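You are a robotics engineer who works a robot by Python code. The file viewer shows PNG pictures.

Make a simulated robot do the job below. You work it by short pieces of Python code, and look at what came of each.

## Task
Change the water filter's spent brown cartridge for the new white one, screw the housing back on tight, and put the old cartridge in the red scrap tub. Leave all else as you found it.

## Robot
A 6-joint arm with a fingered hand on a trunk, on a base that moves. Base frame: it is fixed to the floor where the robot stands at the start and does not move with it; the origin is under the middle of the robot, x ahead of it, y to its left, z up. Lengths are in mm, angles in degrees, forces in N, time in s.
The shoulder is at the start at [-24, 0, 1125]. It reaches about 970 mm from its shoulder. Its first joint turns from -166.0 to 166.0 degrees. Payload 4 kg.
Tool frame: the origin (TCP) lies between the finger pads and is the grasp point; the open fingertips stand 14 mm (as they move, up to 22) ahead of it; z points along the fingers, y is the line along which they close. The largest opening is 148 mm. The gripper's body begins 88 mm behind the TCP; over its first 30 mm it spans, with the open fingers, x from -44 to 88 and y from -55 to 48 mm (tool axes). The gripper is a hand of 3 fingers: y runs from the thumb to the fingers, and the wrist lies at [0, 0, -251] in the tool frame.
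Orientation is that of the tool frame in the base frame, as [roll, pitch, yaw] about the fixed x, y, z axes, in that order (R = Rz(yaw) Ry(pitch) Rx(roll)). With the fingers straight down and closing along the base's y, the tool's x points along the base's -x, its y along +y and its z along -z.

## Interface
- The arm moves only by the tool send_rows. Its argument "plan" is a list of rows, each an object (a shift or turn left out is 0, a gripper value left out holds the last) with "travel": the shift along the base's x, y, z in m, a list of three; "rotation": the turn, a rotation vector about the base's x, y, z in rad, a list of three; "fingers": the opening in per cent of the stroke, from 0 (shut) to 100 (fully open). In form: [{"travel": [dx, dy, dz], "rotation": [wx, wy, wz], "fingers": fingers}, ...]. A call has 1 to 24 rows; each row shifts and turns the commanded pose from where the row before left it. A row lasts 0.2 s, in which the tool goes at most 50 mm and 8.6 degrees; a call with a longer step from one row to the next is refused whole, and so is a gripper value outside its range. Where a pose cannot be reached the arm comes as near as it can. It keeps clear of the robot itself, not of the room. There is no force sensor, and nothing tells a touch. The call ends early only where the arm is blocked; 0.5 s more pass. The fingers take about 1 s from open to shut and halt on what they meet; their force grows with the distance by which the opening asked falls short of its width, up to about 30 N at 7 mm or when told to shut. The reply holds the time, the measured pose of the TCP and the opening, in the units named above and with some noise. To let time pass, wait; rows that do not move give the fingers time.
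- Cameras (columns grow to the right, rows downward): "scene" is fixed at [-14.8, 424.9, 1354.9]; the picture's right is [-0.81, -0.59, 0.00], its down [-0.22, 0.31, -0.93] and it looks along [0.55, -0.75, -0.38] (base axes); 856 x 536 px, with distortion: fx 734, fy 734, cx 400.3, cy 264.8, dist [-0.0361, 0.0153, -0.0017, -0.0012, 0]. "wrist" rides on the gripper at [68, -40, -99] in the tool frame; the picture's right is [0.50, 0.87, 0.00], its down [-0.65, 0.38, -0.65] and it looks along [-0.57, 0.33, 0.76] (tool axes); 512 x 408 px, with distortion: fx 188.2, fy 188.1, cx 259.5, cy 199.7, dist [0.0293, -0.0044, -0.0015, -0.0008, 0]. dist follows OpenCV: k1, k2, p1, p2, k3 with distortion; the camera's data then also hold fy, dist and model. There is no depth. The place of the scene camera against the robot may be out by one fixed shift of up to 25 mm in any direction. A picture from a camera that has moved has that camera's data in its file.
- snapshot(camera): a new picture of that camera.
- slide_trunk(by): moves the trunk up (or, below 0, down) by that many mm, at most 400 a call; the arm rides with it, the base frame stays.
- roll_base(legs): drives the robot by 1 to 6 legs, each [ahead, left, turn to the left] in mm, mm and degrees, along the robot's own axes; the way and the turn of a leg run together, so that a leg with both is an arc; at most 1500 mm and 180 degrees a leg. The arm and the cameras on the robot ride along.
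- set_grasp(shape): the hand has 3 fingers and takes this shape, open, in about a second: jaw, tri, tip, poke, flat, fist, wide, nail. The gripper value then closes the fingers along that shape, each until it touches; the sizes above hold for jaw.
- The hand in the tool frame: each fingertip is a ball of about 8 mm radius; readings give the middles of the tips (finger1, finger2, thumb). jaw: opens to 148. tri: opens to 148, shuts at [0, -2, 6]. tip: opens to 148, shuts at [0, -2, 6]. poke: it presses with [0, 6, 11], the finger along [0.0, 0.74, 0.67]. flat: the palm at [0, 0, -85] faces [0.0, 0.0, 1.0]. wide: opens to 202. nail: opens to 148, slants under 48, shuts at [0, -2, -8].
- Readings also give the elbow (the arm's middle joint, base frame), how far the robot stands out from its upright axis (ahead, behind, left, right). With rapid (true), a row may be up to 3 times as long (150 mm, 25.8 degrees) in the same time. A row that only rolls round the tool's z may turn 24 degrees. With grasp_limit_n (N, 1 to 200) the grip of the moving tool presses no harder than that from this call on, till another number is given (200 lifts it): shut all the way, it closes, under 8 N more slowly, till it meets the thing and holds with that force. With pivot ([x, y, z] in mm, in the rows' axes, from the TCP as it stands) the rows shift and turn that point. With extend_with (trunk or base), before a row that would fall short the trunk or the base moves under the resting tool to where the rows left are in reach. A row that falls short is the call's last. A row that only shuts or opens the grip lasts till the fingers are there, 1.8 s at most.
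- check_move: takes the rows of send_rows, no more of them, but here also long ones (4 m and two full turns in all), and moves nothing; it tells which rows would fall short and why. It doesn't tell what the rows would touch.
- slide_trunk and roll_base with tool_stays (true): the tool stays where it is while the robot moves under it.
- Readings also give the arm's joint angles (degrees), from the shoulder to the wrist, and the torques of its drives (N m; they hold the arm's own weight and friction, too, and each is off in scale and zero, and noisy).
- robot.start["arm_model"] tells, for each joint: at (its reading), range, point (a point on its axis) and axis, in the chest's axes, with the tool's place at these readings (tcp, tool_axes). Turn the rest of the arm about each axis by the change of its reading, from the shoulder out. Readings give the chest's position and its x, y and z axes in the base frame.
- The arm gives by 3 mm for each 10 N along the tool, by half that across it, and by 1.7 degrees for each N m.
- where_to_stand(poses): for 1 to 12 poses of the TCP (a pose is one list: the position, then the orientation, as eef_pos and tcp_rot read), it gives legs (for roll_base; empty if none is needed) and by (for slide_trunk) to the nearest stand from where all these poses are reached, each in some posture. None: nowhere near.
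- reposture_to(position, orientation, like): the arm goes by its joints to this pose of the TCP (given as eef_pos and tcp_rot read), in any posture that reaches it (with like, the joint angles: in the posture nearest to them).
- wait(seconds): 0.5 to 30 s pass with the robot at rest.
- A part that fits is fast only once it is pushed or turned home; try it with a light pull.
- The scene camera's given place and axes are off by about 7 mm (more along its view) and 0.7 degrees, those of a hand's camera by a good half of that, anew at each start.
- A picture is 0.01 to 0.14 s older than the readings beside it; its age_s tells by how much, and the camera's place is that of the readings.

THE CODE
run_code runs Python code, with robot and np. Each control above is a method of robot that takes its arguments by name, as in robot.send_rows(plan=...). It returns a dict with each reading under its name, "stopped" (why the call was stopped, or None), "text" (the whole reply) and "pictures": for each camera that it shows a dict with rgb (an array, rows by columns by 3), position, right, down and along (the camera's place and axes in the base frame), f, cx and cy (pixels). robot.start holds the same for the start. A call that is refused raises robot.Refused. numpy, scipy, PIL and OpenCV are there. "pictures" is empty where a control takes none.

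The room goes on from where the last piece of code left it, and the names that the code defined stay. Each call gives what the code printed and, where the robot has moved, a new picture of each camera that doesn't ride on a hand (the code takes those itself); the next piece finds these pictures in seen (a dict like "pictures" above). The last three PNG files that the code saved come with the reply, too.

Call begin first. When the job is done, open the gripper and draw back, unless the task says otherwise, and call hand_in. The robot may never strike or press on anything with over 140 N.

Request:
begin()

```text
The code runs in /workdir/runs/start0.
time: 0.0
eef_pos: [194.5, -380.3, 1143.3]
tcp_rot: [-179.8, 0.0, 179.8]
width: 148.1
shape: jaw
fingertips: [[70.9, 41.0, 5.7], [-70.9, 40.6, 5.6], [-0.2, -82.0, 6.6]]
joint angles: [64.5, 6.8, 0.0, 101.6, 7.3, 68.4, -156.9]
joint torques: [2.76, -13.81, -0.39, -5.82, -0.15, -0.01, 0.1]
elbow: [58.6, -74.6, 1483.8]
trunk travel left (down, up): [-275.0, 42.0]
robot x, y, heading: [4.1, 0.2, -0.4]
stands out: [277.0, 278.0, 361.0, 472.0]
chest position: [-53.6, -1.8, 1129.5]
chest axes: [[0.9912, 0.0, -0.1322], [0.0, 1.0, 0.0], [0.1322, 0.0, 0.9912]]
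at 0 s; pictures: scene
```

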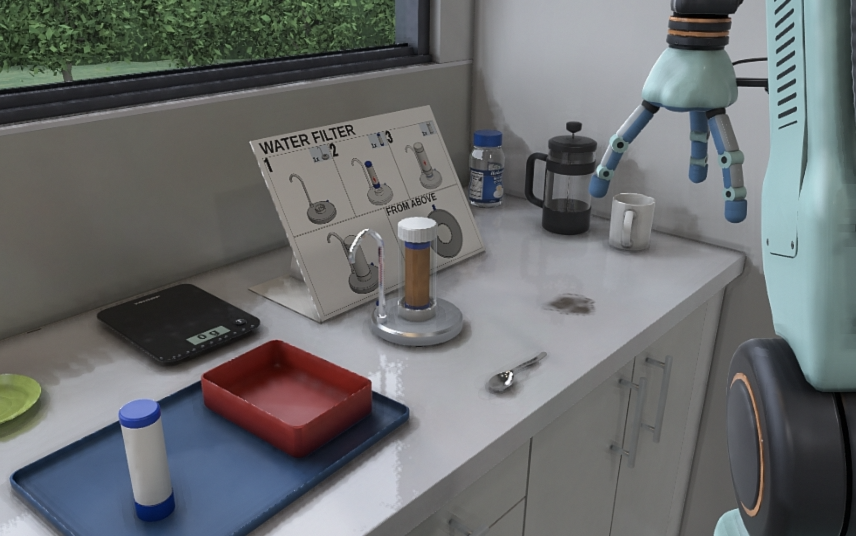

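```python
import numpy as np, cv2, json
from PIL import Image
s=robot.start
for k,v in s.items():
    if k!='pictures': print(k, v)
for c,p in s['pictures'].items():
    print(c,{k:v for k,v in p.items() if k!='rgb'})
r=robot.snapshot(camera='wrist')
w=r['pictures']['wrist']; print({k:v for k,v in w.items() if k!='rgb'})
Image.fromarray(w['rgb']).resize((1024,816),Image.LANCZOS).save('w.png')
im=Image.fromarray(s['pictures']['scene']['rgb'])
im.crop((240,90,500,360)).resize((1040,1080),Image.LANCZOS).save('c.png')
```

```text
stopped None
text time: 0.0
eef_pos: [194.5, -380.3, 1143.3]
tcp_rot: [-179.8, 0.0, 179.8]
width: 148.1
shape: jaw
fingertips: [[70.9, 41.0, 5.7], [-70.9, 40.6, 5.6], [-0.2, -82.0, 6.6]]
joint angles: [64.5, 6.8, 0.0, 101.6, 7.3, 68.4, -156.9]
joint torques: [2.76, -13.81, -0.39, -5.82, -0.15, -0.01, 0.1]
elbow: [58.6, -74.6, 1483.8]
trunk travel left (down, up): [-275.0, 42.0]
robot x, y, heading: [4.1, 0.2, -0.4]
stands out: [277.0, 278.0, 361.0, 472.0]
chest position: [-53.6, -1.8, 1129.5]
chest axes: [[0.9912, 0.0, -0.1322], [0.0, 1.0, 0.0], [0.1322, 0.0, 0.9912]]
time 0.0
eef_pos [194.5, -380.3, 1143.3]
tcp_rot [-179.8, 0.0, 179.8]
width 148.1
shape jaw
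fingertips [[70.9, 41.0, 5.7], [-70.9, 40.6, 5.6], [-0.2, -82.0, 6.6]]
joint angles [64.5, 6.8, 0.0, 101.6, 7.3, 68.4, -156.9]
joint torques [2.76, -13.81, -0.39, -5.82, -0.15, -0.01, 0.1]
elbow [58.6, -74.6, 1483.8]
trunk travel left (down, up) [-275.0, 42.0]
robot x, y, heading [4.1, 0.2, -0.4]
stands out [277.0, 278.0, 361.0, 472.0]
chest position [-53.6, -1.8, 1129.5]
chest axes [[0.9912, 0.0, -0.1322], [0.0, 1.0, 0.0], [0.1322, 0.0, 0.9912]]
arm_model {'at': [64.55, 6.77, 0.0, 101.59, 7.35, 68.44, -156.9], 'range': [[-164.0, 164.0], [-84.0, 118.0], [0.0, 0.0], [2.0, 147.0], [-164.0, 164.0], [-115.0, 115.0], [-172.0, 172.0]], 'point': [[30.0, 0.0, -167.5], [30.0, 0.0, 0.0], [35.7, -12.0, 111.5], [65.2, -73.9, 367.3], [115.5, -179.5, 368.6], [211.3, -380.9, 294.6], [220.6, -381.0, 225.2]], 'axis': [[0.0, 0.0, -1.0], [0.9029, 0.4298, 0.0], [0.0, 0.0, 0.0], [0.9029, 0.4298, 0.0], [0.4079, -0.857, -0.3149], [0.9128, 0.3899, 0.1214], [0.1324, -0.0015, -0.9912]], 'slides': [False, False, False, False, False, False, False], 'tcp': [244.5, -381.3, 46.1], 'tool_axes': [[-0.9912, 0.0027, -0.1324], [0.0028, 1.0, -0.0011], [0.1324, -0.0015, -0.9912]]}
scene {'position': array([ -14.8,  424.9, 1354.9]), 'right': array([-0.8071, -0.5905,  0.    ]), 'down': array([-0.2238,  0.3058, -0.9254]), 'along': array([ 0.5464, -0.7469, -0.379 ]), 'f': 734.0, 'cx': 400.3, 'cy': 264.8, 'fy': 734.0, 'dist': array([-0.0361,  0.0153, -0.0017, -0.0012,  0.    ]), 'model': 'radial', 'age_s': 0.079}
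wrist {'position': array([ 125.8, -420.3, 1240.7]), 'right': array([-4.974e-01,  8.676e-01, -5.000e-04]), 'down': array([0.6557, 0.3764, 0.6545]), 'along': array([ 0.568 ,  0.3251, -0.7561]), 'f': 188.2, 'cx': 259.5, 'cy': 199.7, 'fy': 188.1, 'dist': array([ 0.0293, -0.0044, -0.0015, -0.0008,  0.    ]), 'model': 'radial', 'age_s': 0.097}
{'position': array([ 125.8, -420.3, 1240.7]), 'right': array([-4.974e-01,  8.676e-01, -5.000e-04]), 'down': array([0.6557, 0.3764, 0.6545]), 'along': array([ 0.568 ,  0.3251, -0.7561]), 'f': 188.2, 'cx': 259.5, 'cy': 199.7, 'fy': 188.1, 'dist': array([ 0.0293, -0.0044, -0.0015, -0.0008,  0.    ]), 'model': 'radial', 'age_s': 0.097}
at 0 s; pictures: w.png, c.png
```

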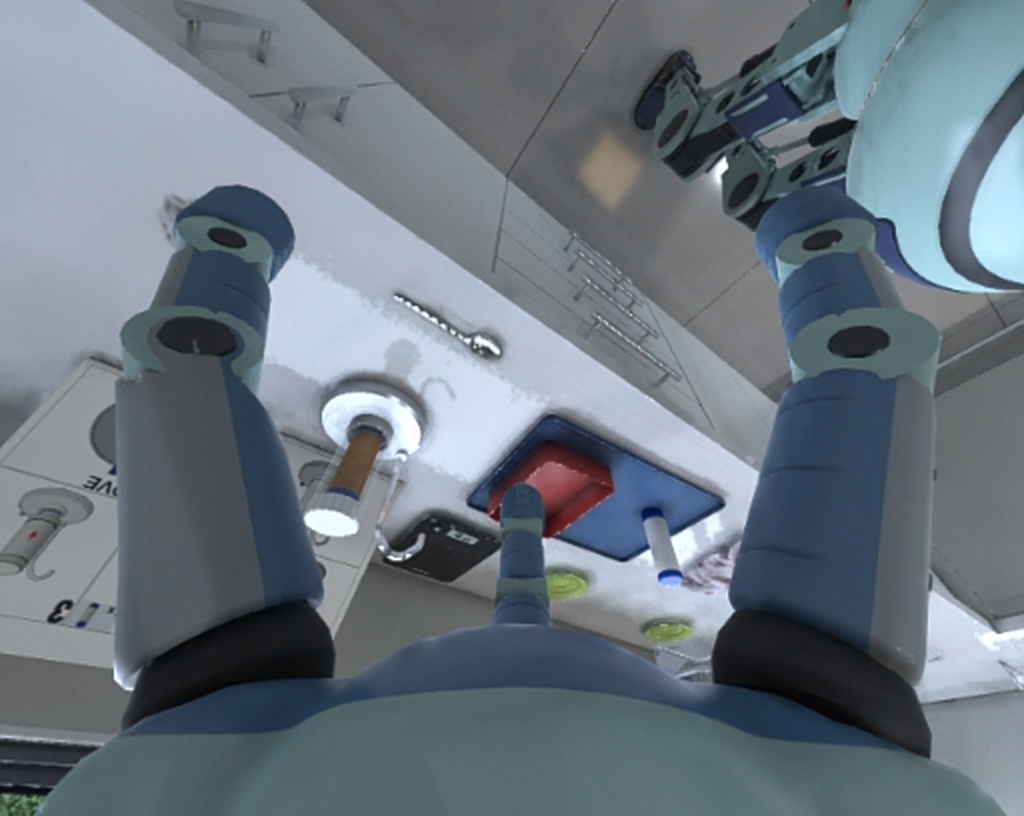

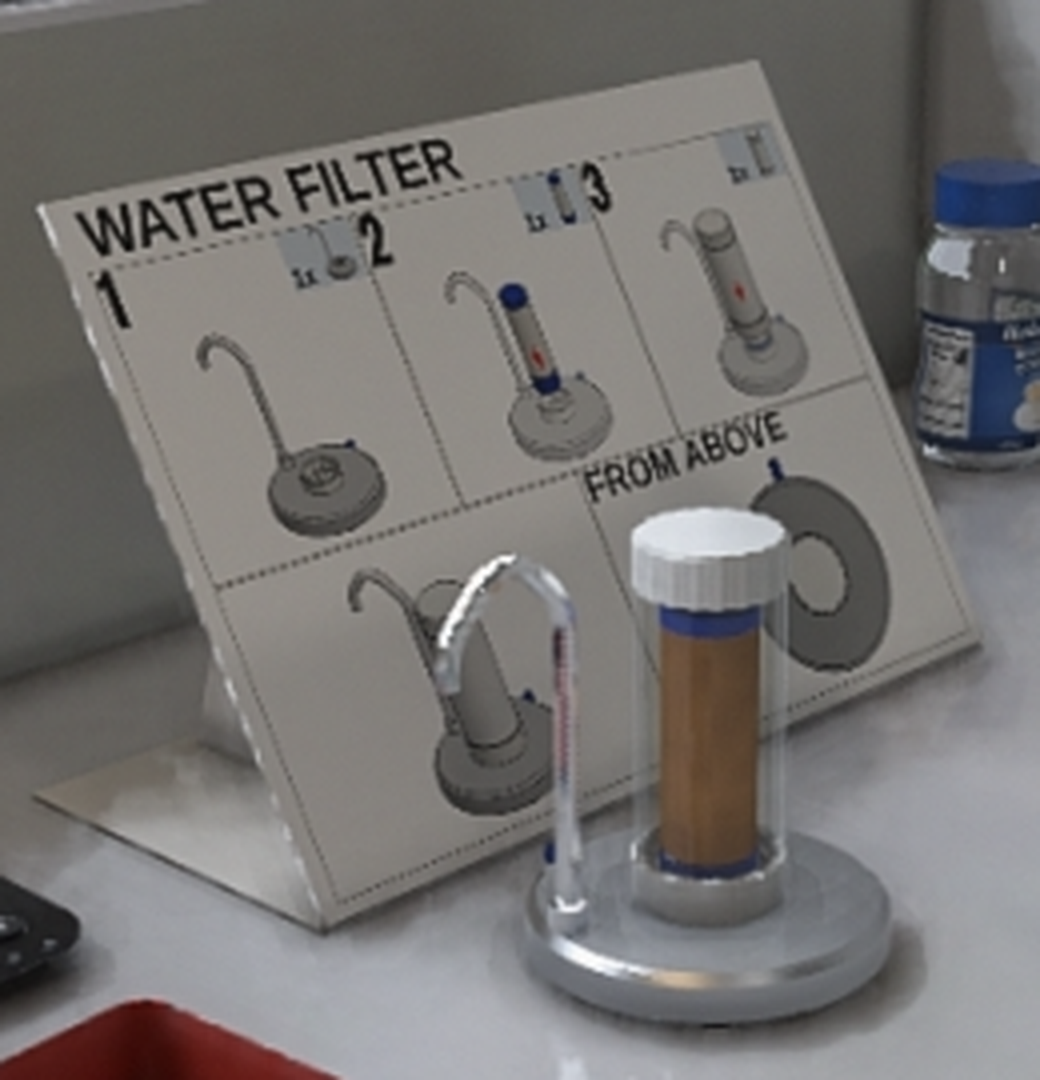

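```python
from scipy.spatial.transform import Rotation as Rot
def K(p): return np.array([[p['f'],0,p['cx']],[0,p['fy'],p['cy']],[0,0,1]])
def ray(p,u,v):
    x=cv2.undistortPoints(np.array([[[u,v]]],float),K(p),np.array(p['dist'],float))[0,0]
    d=x[0]*p['right']+x[1]*p['down']+p['along']; return np.array(p['position'],float),d/np.linalg.norm(d)
def proj(p,P):
    P=np.atleast_2d(np.array(P,float))-p['position']
    M=np.array([p['right'],p['down'],p['along']]); Q=P@M.T
    return cv2.projectPoints(Q,np.zeros(3),np.zeros(3),K(p),np.array(p['dist'],float))[0][:,0]
def onz(p,u,v,z):
    o,d=ray(p,u,v); return o+d*(z-o[2])/d[2]
def tri(*obs):
    A=np.zeros((3,3));b=np.zeros(3);rs=[]
    for p,u,v in obs:
        o,d=ray(p,u,v);M=np.eye(3)-np.outer(d,d);A+=M;b+=M@o;rs.append((o,M))
    X=np.linalg.solve(A,b); return X.round(1),[round(float(np.linalg.norm(M@(X-o))),1) for o,M in rs]
S0=s['pictures']['scene'];W0=w
print('cap top',tri((S0,417,222),(W0,331/2,521/2)))
print('new top',tri((S0,139.5,409),(W0,671/2,579/2)))
print('spoon bowl',tri((S0,500,382),(W0,486/2,346/2)))
print('spoon end',tri((S0,546,354),(W0,395/2,296/2)))
print('tray corner',tri((S0,411,410),(W0,552/2,413/2)))
print('spout base',tri((S0,382,316),(W0,402/2,457/2)))
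im.crop((0,320,430,536)).resize((1290,648),Image.LANCZOS).save('c.png')
```

```text
cap top (array([ 567.9, -413.1, 1005. ]), [0.1, 0.1])
new top (array([535.2,  95. , 967.9]), [3.4, 3.4])
spoon bowl (array([ 370.9, -328.3,  843.7]), [2.2, 2.2])
spoon end (array([ 363.5, -446.9,  836.8]), [0.7, 0.7])
tray corner (array([ 422. , -197.6,  849.4]), [2.8, 2.8])
spout base (array([ 590.8, -355.8,  868.5]), [1.0, 1.0])
at 0 s; pictures: c.png
```

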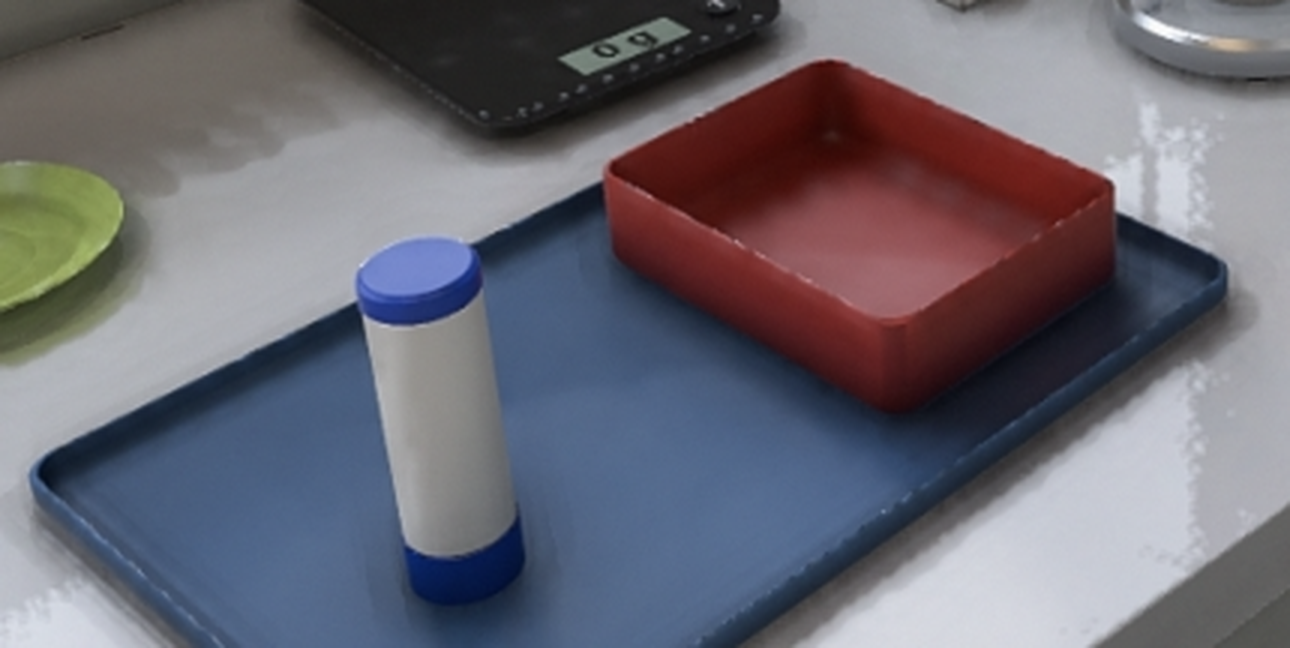

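```python
for n,(u,v) in dict(edge1=(743,257),edge2=(560,392),edge3=(385,527),card_l=(322,322),card_r=(485,251),mug=(630,247),press=(566,230),newbot=(156,510),base=(417,332),spoon=(500,382),stain=(570,303)).items():
    print(n,onz(S0,u,v,840).round())
for n,(u,v) in dict(t1=(202,376),t2=(276,340),t3=(371,381),t4=(297,427)).items(): print(n,onz(S0,u,v,890).round())
for n,(u,v) in dict(t1=(10,478),t3=(409,410)).items(): print(n,onz(S0,u,v,850).round())
P=[[568,-413,990,180,0,180],[568,-413,1160,180,0,180],[535,95,950,180,0,180],[535,95,1100,180,0,180]]
print(robot.where_to_stand(poses=P)['text'])
print(robot.where_to_stand(poses=P[:2])['text'])
```

```text
edge1 [  220. -1008.   840.]
edge2 [ 301. -359.  840.]
edge3 [334. -27. 840.]
card_l [ 687. -328.  840.]
card_r [ 636. -744.  840.]
mug [ 416. -932.  840.]
press [ 560. -950.  840.]
newbot [538.  93. 840.]
base [ 549. -388.  840.]
spoon [ 376. -335.  840.]
stain [ 404. -621.  840.]
t1 [639. -58. 890.]
t2 [ 633. -179.  890.]
t3 [ 465. -172.  890.]
t4 [471. -49. 890.]
t1 [694. 162. 850.]
t3 [ 427. -197.  850.]
legs: [[75.0, -150.0, 0.0]]
by: 0.0
legs: [[75.0, -300.0, 0.0]]
by: 0.0
at 0 s; pictures: scene
```

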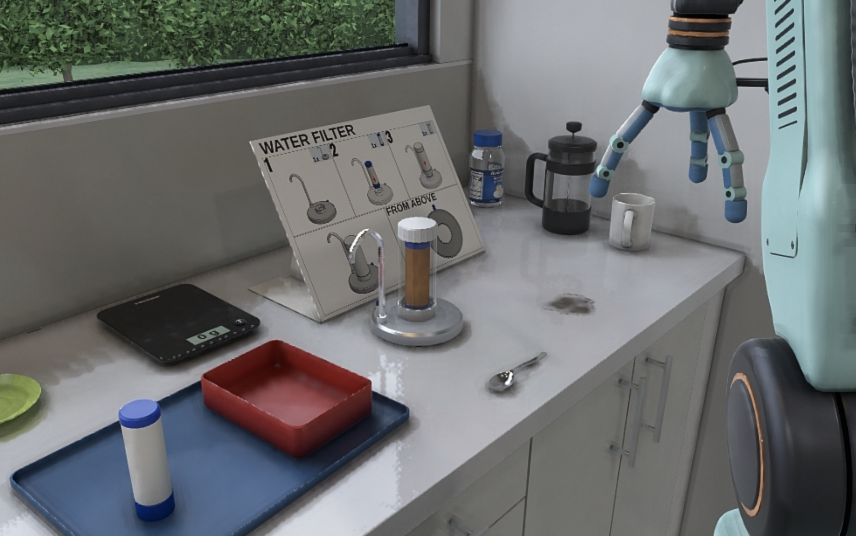

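```python
last=dict(robot.start)
def RM(rpy): return Rot.from_euler('xyz',rpy,degrees=True)
def pos(): return np.array(last['eef_pos'],float)
def rot(): return RM(last['tcp_rot'])
def show(r,full=False):
    print('t',r['time'],'pos',r['eef_pos'],'rot',r['tcp_rot'],'w',r['width'],'stopped',r['stopped'])
    print('   q',r['joint angles'],'tq',r['joint torques'])
    if full: print(r['text'])
def upd(r):
    global last
    last=r; return r
def mkrows(d,rv,step=40,astep=7,f=None):
    d=np.array(d,float);rv=np.array(rv,float)
    n=int(max(1,np.ceil(np.linalg.norm(d)/step),np.ceil(np.degrees(np.linalg.norm(rv))/astep)))
    row={'travel':(d/n/1000).tolist(),'rotation':(rv/n).tolist()}
    if f is not None: row['fingers']=f
    return [dict(row) for _ in range(n)]
def send(rows,quiet=False,**kw):
    for i in range(0,len(rows),24):
        r=upd(robot.send_rows(plan=rows[i:i+24],**kw))
        if r['stopped']: break
    if not quiet or r['stopped']: show(r)
    return r
def rel(d=(0,0,0),rv=(0,0,0),step=40,astep=7,f=None,**kw):
    return send(mkrows(d,np.radians(rv),step,astep,f),**kw)
def delta(p,R):
    d=np.zeros(3) if p is None else np.array(p,float)-pos()
    rv=np.zeros(3) if R is None else (R*rot().inv()).as_rotvec()
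    return d,rv
def go(p=None,R=None,step=40,astep=7,f=None,**kw):
    d,rv=delta(p,R); return send(mkrows(d,rv,step,astep,f),**kw)
def chk(p=None,R=None):
    d,rv=delta(p,R); r=robot.check_move(plan=[{'travel':(d/1000).tolist(),'rotation':rv.tolist()}]); print(r['text']); return r
def grip(f,n=1,**kw): return send([{'fingers':f}]*n,**kw)
def down(yaw): return RM([180,0,yaw])
def snap(c='wrist',name=None,scale=2,crop=None):
    p=robot.snapshot(camera=c)['pictures'][c]
    if name: save(p,name,scale,crop)
    return p
def save(p,name,scale=2,crop=None):
    im=Image.fromarray(p['rgb'])
    if crop: im=im.crop(crop)
    im.resize((int(im.width*scale),int(im.height*scale)),Image.LANCZOS).save(name)
chk([30,-400,1170])
r=go([30,-400,1170]); print(r['text'])
W1=snap('wrist','w.png')
```

```text
would fall short: row 1 (row 1: joint 6 at its end (1 is at the shoulder); short by 50.0 mm and 1.0 degrees; no clear posture reaches the last pose from here; it does with the base 100.0 mm ahead and 0.0 to the left; it does with the tool turned by [-11.0, 11.0, 0.0] degrees about the base axes; with extend_with the robot looks for a place from which the rows are in reach)
fingertips at the last pose, as now bent (base frame): [[-41.0, -360.0, 1163.0], [101.0, -360.0, 1163.0], [30.0, -483.0, 1164.0]]
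t 1.4 pos [76.1, -396.5, 1163.0] rot [-179.8, -0.4, 179.3] w 148.1 stopped None
   q [81.0, 3.3, 0.0, 104.8, 7.6, 70.7, -172.7] tq [2.66, -11.83, -0.25, -5.32, -0.1, -0.03, 0.04]
time: 1.4
eef_pos: [76.1, -396.5, 1163.0]
tcp_rot: [-179.8, -0.4, 179.3]
width: 148.1
shape: jaw
fingertips: [[70.9, 41.0, 5.7], [-70.9, 40.6, 5.6], [-0.2, -82.0, 6.6]]
joint angles: [81.0, 3.3, 0.0, 104.8, 7.6, 70.7, -172.7]
joint torques: [2.66, -11.83, -0.25, -5.32, -0.1, -0.03, 0.04]
elbow: [35.2, -57.7, 1493.5]
out of reach, approached as far as the arm can: row 4 (row 4: joint 6 at its end (1 is at the shoulder); short by 14.0 mm and 1.0 degrees)
joints allow a turn about the tool's z of: [340.0, 0.0]
trunk travel left (down, up): [-275.0, 42.0]
robot x, y, heading: [4.1, 0.2, -0.4]
stands out: [260.0, 278.0, 361.0, 487.0]
chest position: [-53.4, -1.9, 1129.5]
chest axes: [[0.9912, 0.0, -0.1323], [0.0, 1.0, 0.0001], [0.1323, -0.0001, 0.9912]]
at 1 s; pictures: scene, w.png
```

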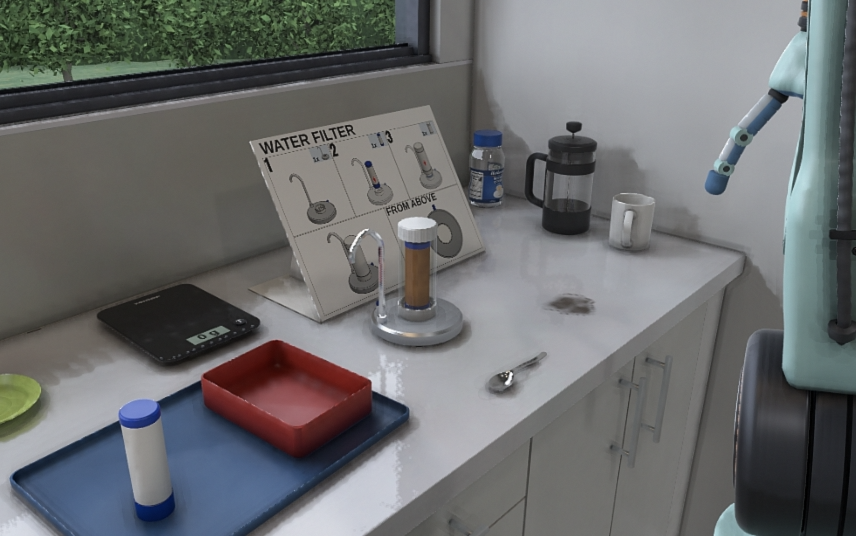

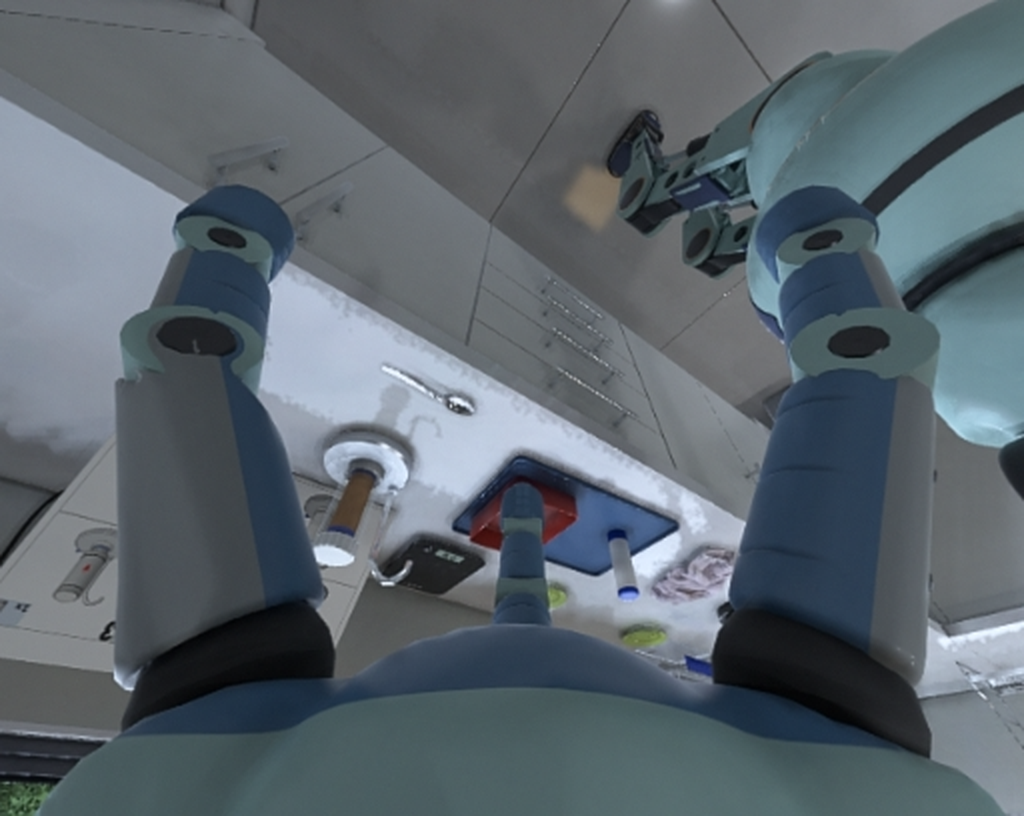

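```python
go([380,-330,1150],down(170))
W2=snap('wrist','w.png')
go([400,-430,1150],down(120))
W3=snap('wrist','w2.png')
S1=snap('scene')
```

```text
t 3.5 pos [381.1, -329.9, 1149.1] rot [179.9, -0.2, 169.8] w 148.1 stopped None
   q [42.0, 16.9, 0.0, 82.9, 5.2, 74.9, -123.0] tq [3.04, -18.16, -0.34, -5.73, -0.07, -0.09, 0.1]
t 5.6 pos [398.3, -429.1, 1150.3] rot [179.9, 0.0, 120.0] w 148.1 stopped None
   q [48.2, 31.5, 0.0, 59.9, 5.8, 83.5, -78.6] tq [3.35, -22.57, -0.37, -5.86, -0.21, -0.1, 0.04]
at 6 s; pictures: scene, w.png, w2.png
```

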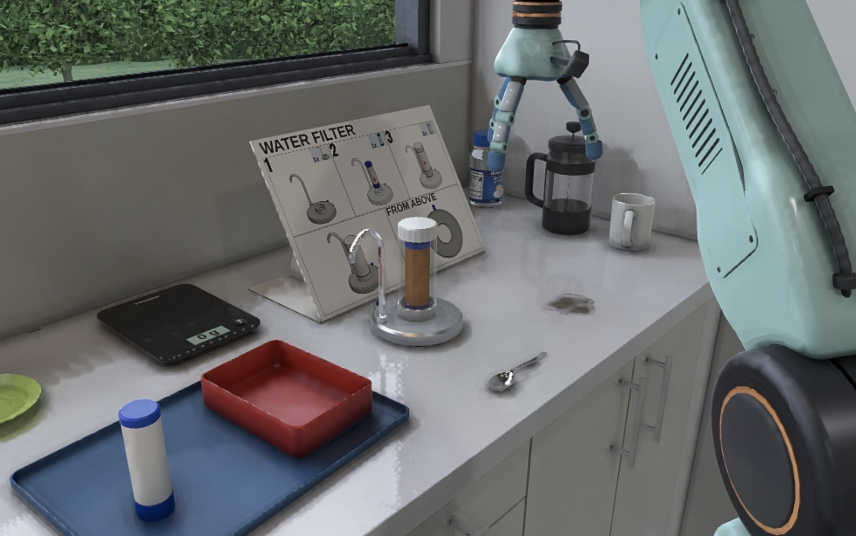

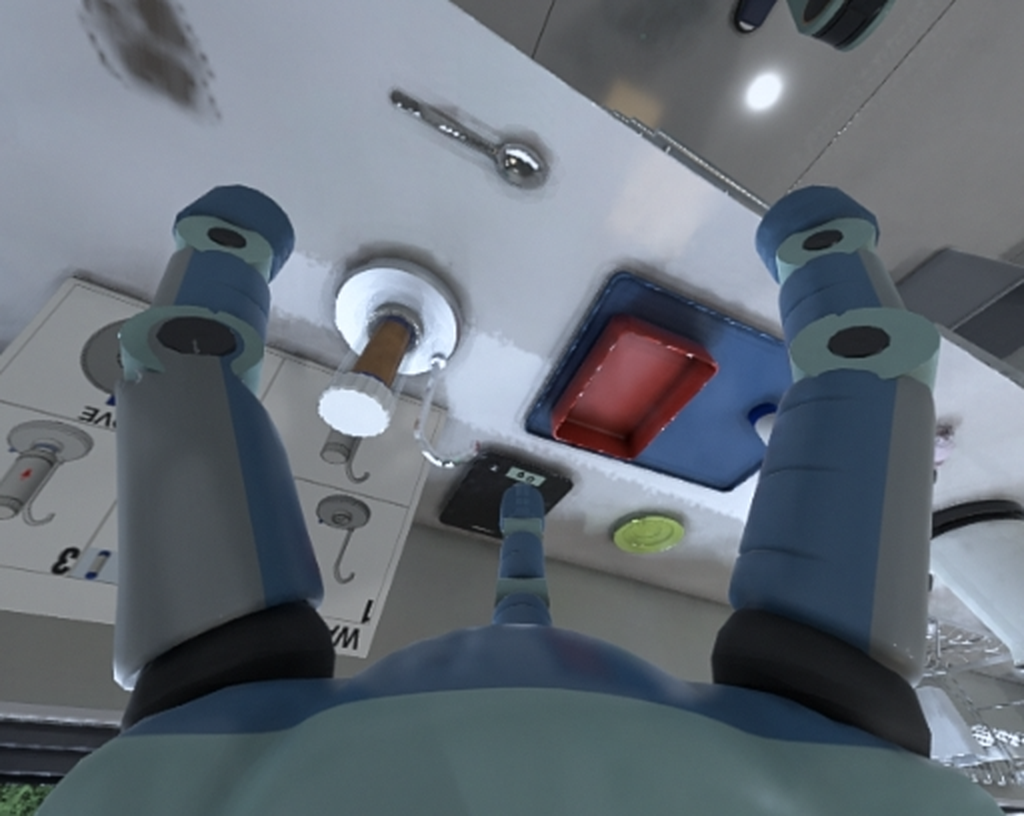

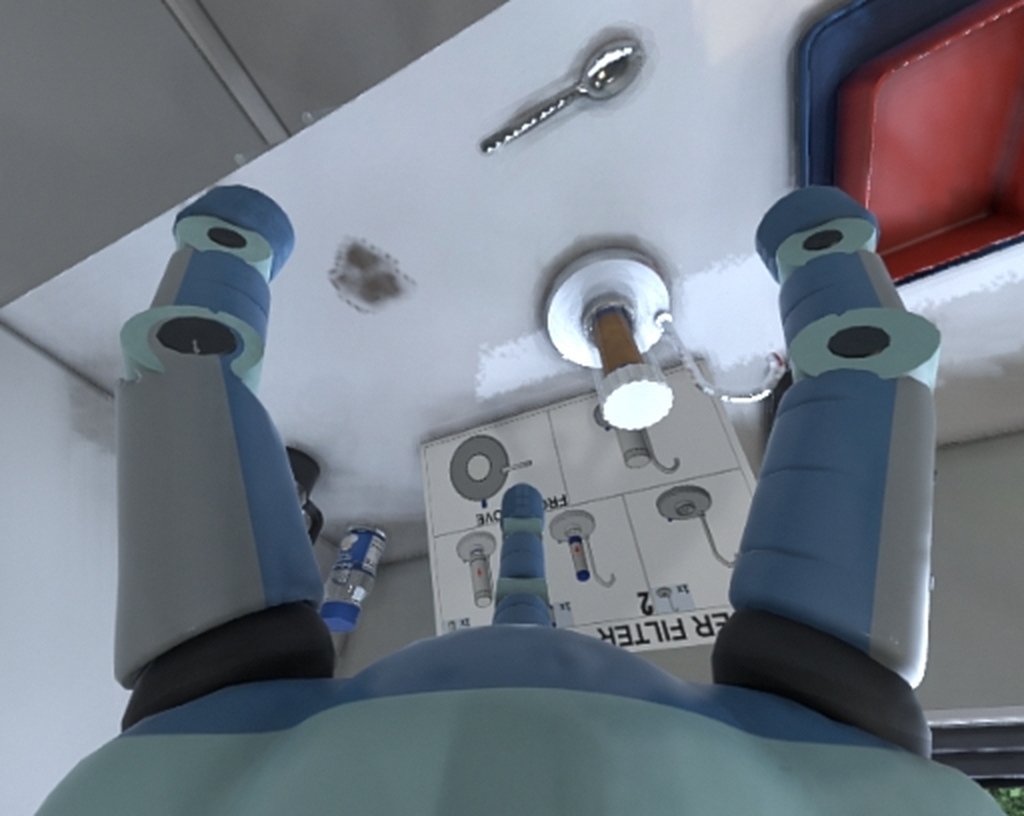

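```python
def h(p,u,v): return (p,u/2-0.25,v/2-0.25)
print('cap',tri(h(W0,331,521),h(W1,334,554),h(W2,354,412),h(W3,638,404)))
print('spoon end',tri(h(W0,395,296),h(W1,383,368),h(W2,392,95),h(W3,483,150)))
print('spout base',tri(h(W0,402,457),h(W2,439,360),h(W3,664,318)))
print('card corner',tri(h(W0,88,357),h(W2,76,277),h(W3,421,444)))
print('card corner sc',tri(h(W2,76,277),h(W3,421,444),(S0,485,251)))
for p,uv in [(W2,(450,0)),(W2,(760,215)),(W3,(508,0)),(W3,(0,308)),(W3,(280,143))]:
    print(onz(*h(p,*uv),838).round())
print('new top',tri(h(W0,671,579),h(W1,628,594)))
save(S1,'c.png',5,(460,0,640,180))
tips=pos()+rot().apply(np.array(last['fingertips']))
print(proj(S1,tips), (proj(S1,tips)-[460,0])*5)
```

```text
cap (array([ 567.1, -411.7, 1004.4]), [2.1, 1.5, 3.0, 4.2])
spoon end (array([ 359.5, -446.5,  843.9]), [0.6, 1.5, 2.4, 3.5])
spout base (array([ 585.7, -355.8,  873.2]), [1.7, 2.6, 3.7])
card corner (array([ 641.6, -753.7,  833.5]), [0.8, 1.7, 1.6])
card corner sc (array([ 639. , -749.9,  837.1]), [2.0, 1.2, 0.8])
[ 289. -415.  838.]
[328. -90. 838.]
[ 295. -377.  838.]
[  218. -1014.   838.]
[ 268. -599.  838.]
new top (array([526.5,  80.6, 974.9]), [2.1, 2.1])
[[502.02337298 153.37019227]
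 [500.24399154 129.00267205]
 [597.51515408 143.71135404]] [[210.11686488 766.85096134]
 [201.21995768 645.01336025]
 [687.57577039 718.55677021]]
at 6 s; pictures: c.png
```

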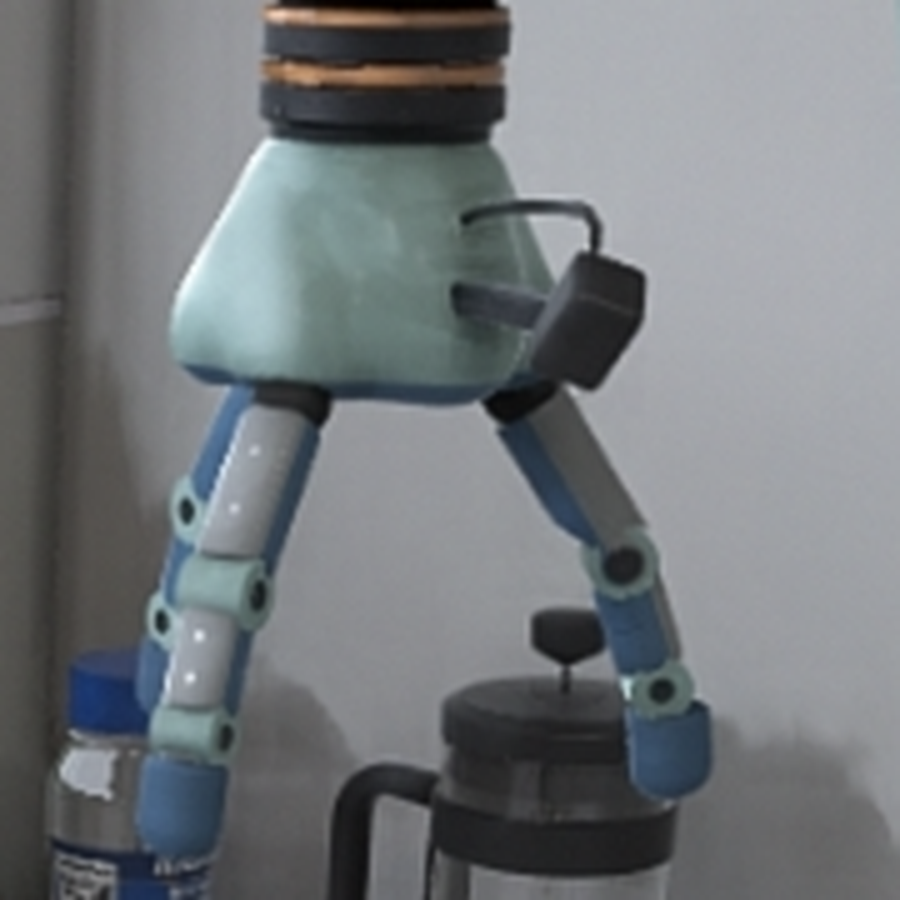

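```python
go([400,-150,1170],down(120))
r=upd(robot.roll_base(legs=[[0,0,-6.4],[12,-220,0]])); print(r['text'])
W4=snap('wrist','w.png')
chk([567,-412,1160],down(120))
chk([567,-412,990],down(120))
chk([527,81,1100],down(180))
```

```text
t 7.5 pos [400.5, -149.2, 1167.1] rot [-179.8, 0.1, 120.0] w 148.1 stopped None
   q [21.1, 4.0, 0.0, 96.4, 2.7, 72.6, -51.8] tq [2.19, -13.69, -0.3, -5.99, -0.06, 0.08, 0.09]
time: 10.7
eef_pos: [370.8, -406.7, 1168.0]
tcp_rot: [-179.8, 0.1, 113.8]
width: 148.1
shape: jaw
fingertips: [[70.9, 41.0, 5.7], [-70.9, 40.6, 5.6], [-0.2, -82.0, 6.6]]
joint angles: [21.1, 4.1, 0.0, 96.3, 2.7, 72.6, -51.8]
joint torques: [1.5, -14.34, -0.22, -5.57, -0.27, -0.05, 0.12]
elbow: [70.4, -248.7, 1483.0]
trunk travel left (down, up): [-275.0, 42.0]
robot x, y, heading: [-11.2, -215.4, -6.3]
stands out: [484.0, 278.0, 362.0, 260.0]
chest position: [-65.4, -209.3, 1129.3]
chest axes: [[0.9853, -0.1086, -0.1321], [0.1095, 0.994, -0.0007], [0.1314, -0.0138, 0.9912]]
every row is in reach
fingertips at the last pose, as now bent (base frame): [[567.0, -331.0, 1153.0], [638.0, -454.0, 1153.0], [496.0, -454.0, 1153.0]]
every row is in reach
fingertips at the last pose, as now bent (base frame): [[567.0, -331.0, 983.0], [638.0, -454.0, 983.0], [496.0, -454.0, 983.0]]
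every row is in reach
fingertips at the last pose, as now bent (base frame): [[456.0, 121.0, 1093.0], [598.0, 121.0, 1093.0], [527.0, -2.0, 1093.0]]
at 11 s; pictures: scene, w.png
```

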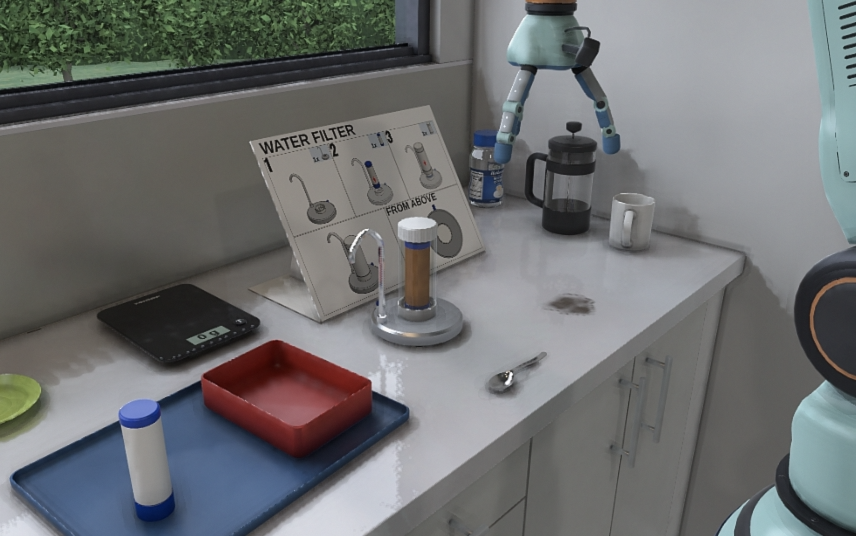

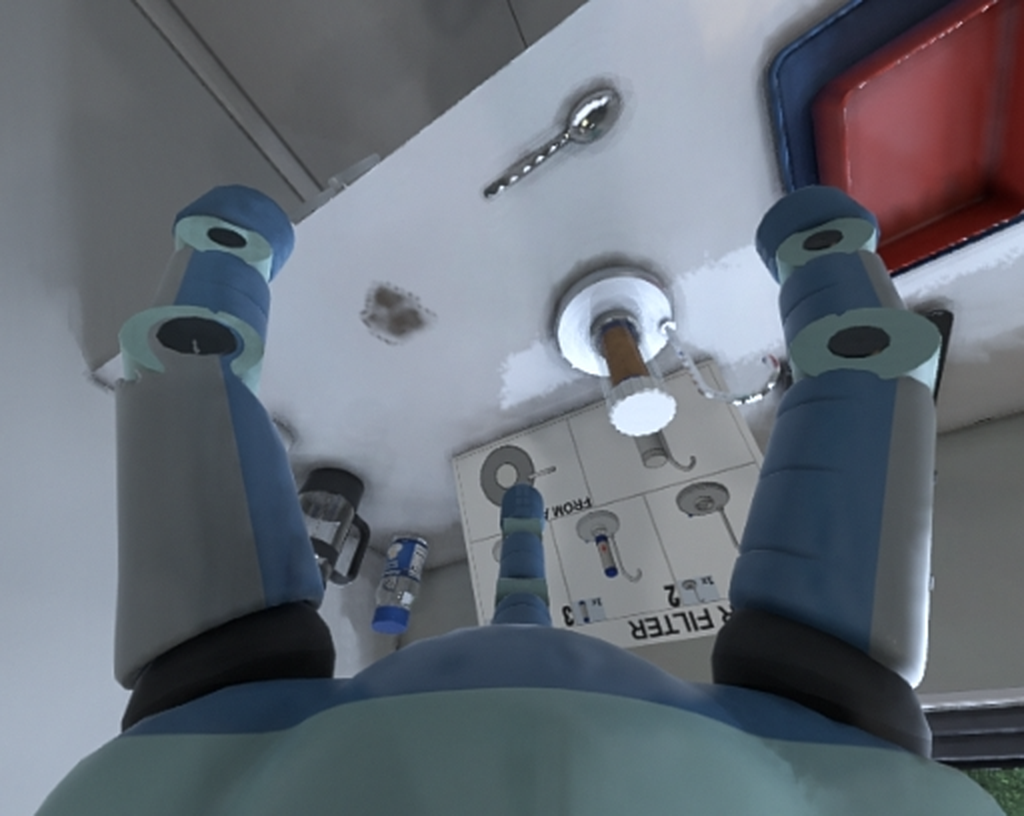

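```python
print('card top l',tri(h(W2,362,656),(S0,250,141)))
print('card top r',tri(h(W4,488,668),(S0,430,106)))
V=[];SV=[]
go([567,-412,1075],down(120))
V.append(snap('wrist','w.png'));SV.append((snap('scene'),dict(last)))
go([567,-412,1075],down(30),astep=8)
V.append(snap('wrist','w2.png'));SV.append((snap('scene'),dict(last)))
go([567,-412,1075],down(-60),astep=8)
V.append(snap('wrist','w3.png'));SV.append((snap('scene'),dict(last)))
```

```text
card top l (array([ 845.3, -351.6, 1103.6]), [4.1, 4.1])
card top r (array([ 785.7, -764.9, 1105.5]), [4.8, 4.8])
t 12.3 pos [567.7, -416.2, 1074.6] rot [-179.9, -0.2, 120.1] w 148.1 stopped None
   q [12.8, 37.7, 0.0, 57.4, 1.8, 77.7, -49.4] tq [1.4, -25.05, -0.16, -5.92, -0.01, 0.01, 0.15]
t 15.0 pos [565.1, -410.0, 1074.7] rot [180.0, 0.1, 29.7] w 148.1 stopped None
   q [12.4, 36.6, 0.0, 59.3, 1.6, 76.7, 41.4] tq [1.66, -23.7, -0.08, -5.99, -0.06, 0.03, 0.09]
t 17.7 pos [567.1, -411.9, 1073.5] rot [-179.9, 0.2, -59.9] w 148.1 stopped None
   q [12.6, 37.3, 0.0, 58.2, 1.9, 77.2, 130.6] tq [1.77, -24.42, -0.34, -5.86, -0.14, -0.01, 0.13]
at 18 s; pictures: scene, w.png, w2.png, w3.png
```

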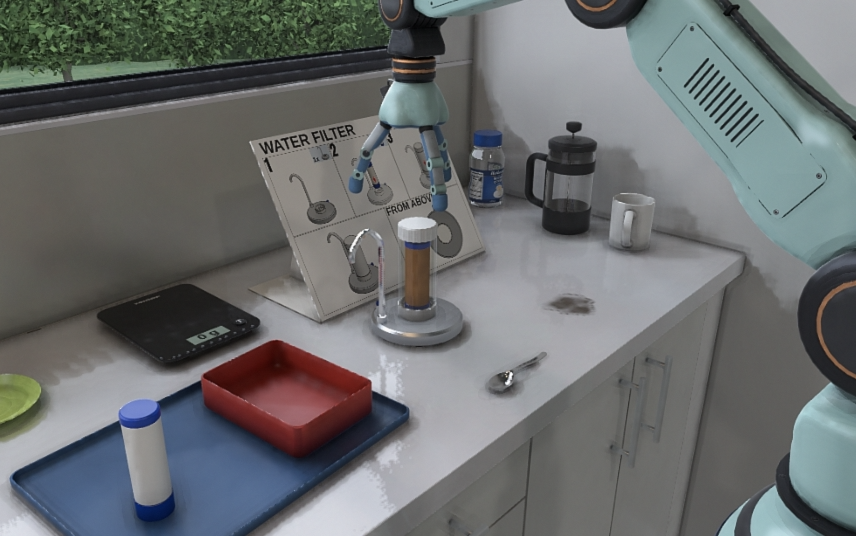

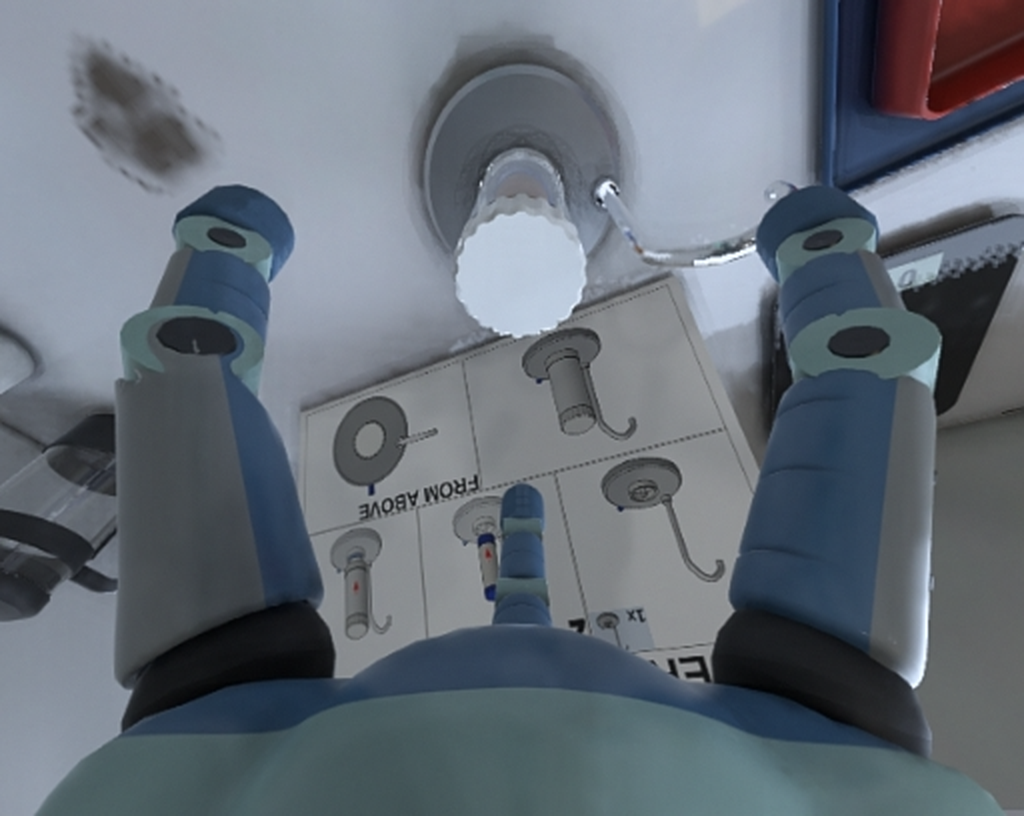

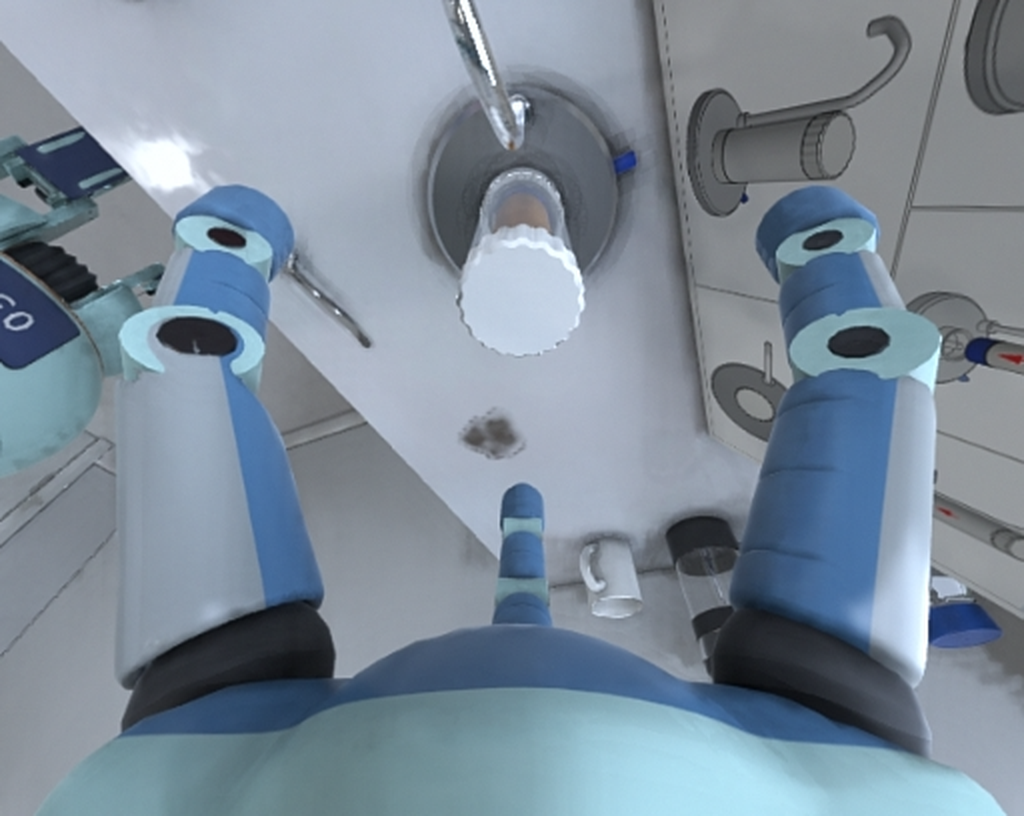

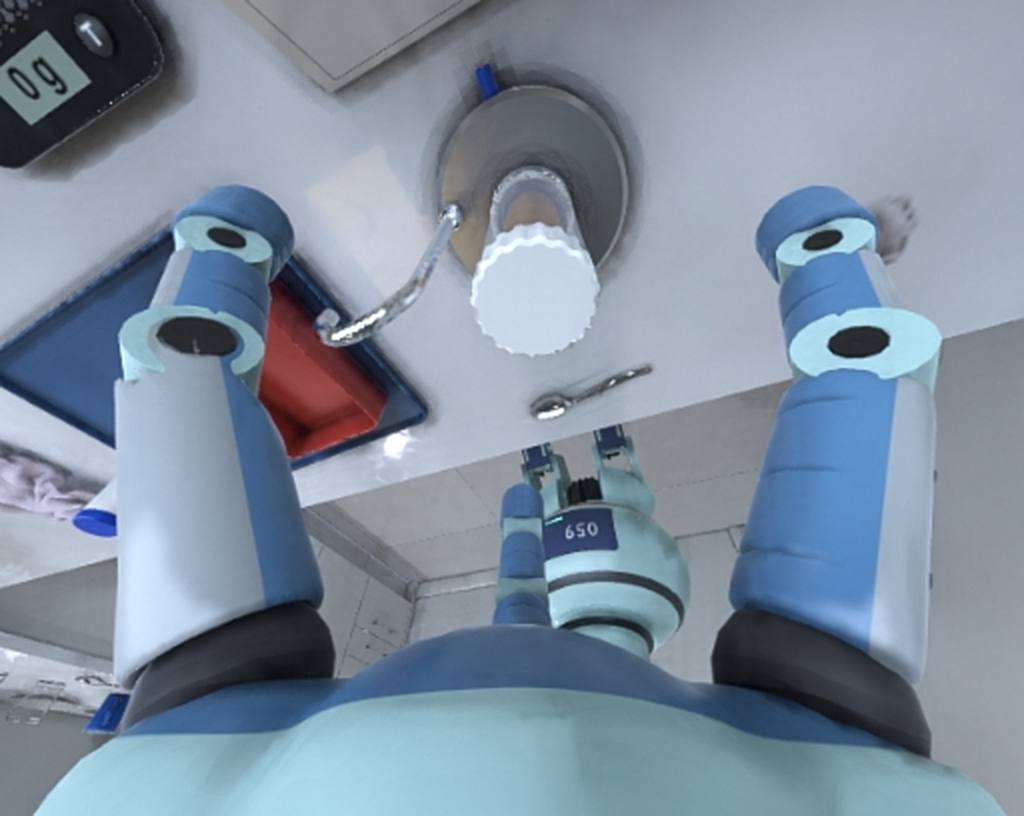

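```python
from PIL import ImageDraw
def zoom(p,box,sc,grid=10,marks=None):
    im=Image.fromarray(p['rgb']).crop(box);im=im.resize((im.width*sc,im.height*sc),Image.BICUBIC)
    d=ImageDraw.Draw(im)
    if grid:
        for u in range((box[0]//grid+1)*grid,box[2],grid):
            x=(u-box[0]+.5)*sc; d.line([x,0,x,6],fill='yellow'); 
            if u%(2*grid)==0: d.text((x+2,6),str(u),fill='yellow')
        for v in range((box[1]//grid+1)*grid,box[3],grid):
            y=(v-box[1]+.5)*sc; d.line([0,y,6,y],fill='yellow'); 
            if v%(2*grid)==0: d.text((8,y-5),str(v),fill='yellow')
    if marks is not None:
        for u,v in marks:
            x=(u-box[0]+.5)*sc;y=(v-box[1]+.5)*sc; d.ellipse([x-1.5,y-1.5,x+1.5,y+1.5],fill='red')
    return im
def hcat(ims,name):
    W=sum(i.width for i in ims);H=max(i.height for i in ims);o=Image.new('RGB',(W,H));x=0
    for i in ims:o.paste(i,(x,0));x+=i.width
    o.save(name)
def flood(p,seed,tol=10):
    g=cv2.GaussianBlur(p['rgb'],(3,3),0.6);m=np.zeros((g.shape[0]+2,g.shape[1]+2),np.uint8)
    cv2.floodFill(g.copy(),m,seed,0,(tol,)*3,(tol,)*3,cv2.FLOODFILL_MASK_ONLY|cv2.FLOODFILL_FIXED_RANGE|4|(255<<8))
    m=m[1:-1,1:-1]
    m=cv2.morphologyEx(m,cv2.MORPH_OPEN,np.ones((5,5),np.uint8))
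    c=max(cv2.findContours(m,cv2.RETR_EXTERNAL,cv2.CHAIN_APPROX_NONE)[0],key=len)[:,0]
    return c
C=[flood(V[0],(260,138),9),flood(V[1],(260,150),9),flood(V[2],(267,150),9)]
hcat([zoom(p,(205,25,325,185),5,marks=c[::3]) for p,c in zip(V,C)],'c.png')
def fitc(P):
    A=np.c_[2*P[:,:2],np.ones(len(P))];b=(P[:,:2]**2).sum(1);x=np.linalg.lstsq(A,b,rcond=None)[0]
    return x[:2],np.sqrt(x[2]+x[0]**2+x[1]**2)
for z in (1000,1005,1010):
    print(z,[ (np.round(a,1),round(b,1)) for a,b in [fitc(np.array([onz(p,u,v,z) for u,v in c])) for p,c in zip(V,C)]])
```

```text
1000 [(array([ 563.2, -413. ]), np.float64(28.6)), (array([ 560.4, -416.4]), np.float64(28.1)), (array([ 558. , -415.5]), np.float64(28.6))]
1005 [(array([ 561.3, -411.9]), np.float64(27.8)), (array([ 561.7, -414.2]), np.float64(27.3)), (array([ 560.3, -416.5]), np.float64(27.7))]
1010 [(array([ 559.5, -410.8]), np.float64(27.0)), (array([ 563. , -412.1]), np.float64(26.5)), (array([ 562.6, -417.6]), np.float64(26.9))]
at 18 s; pictures: c.png
```

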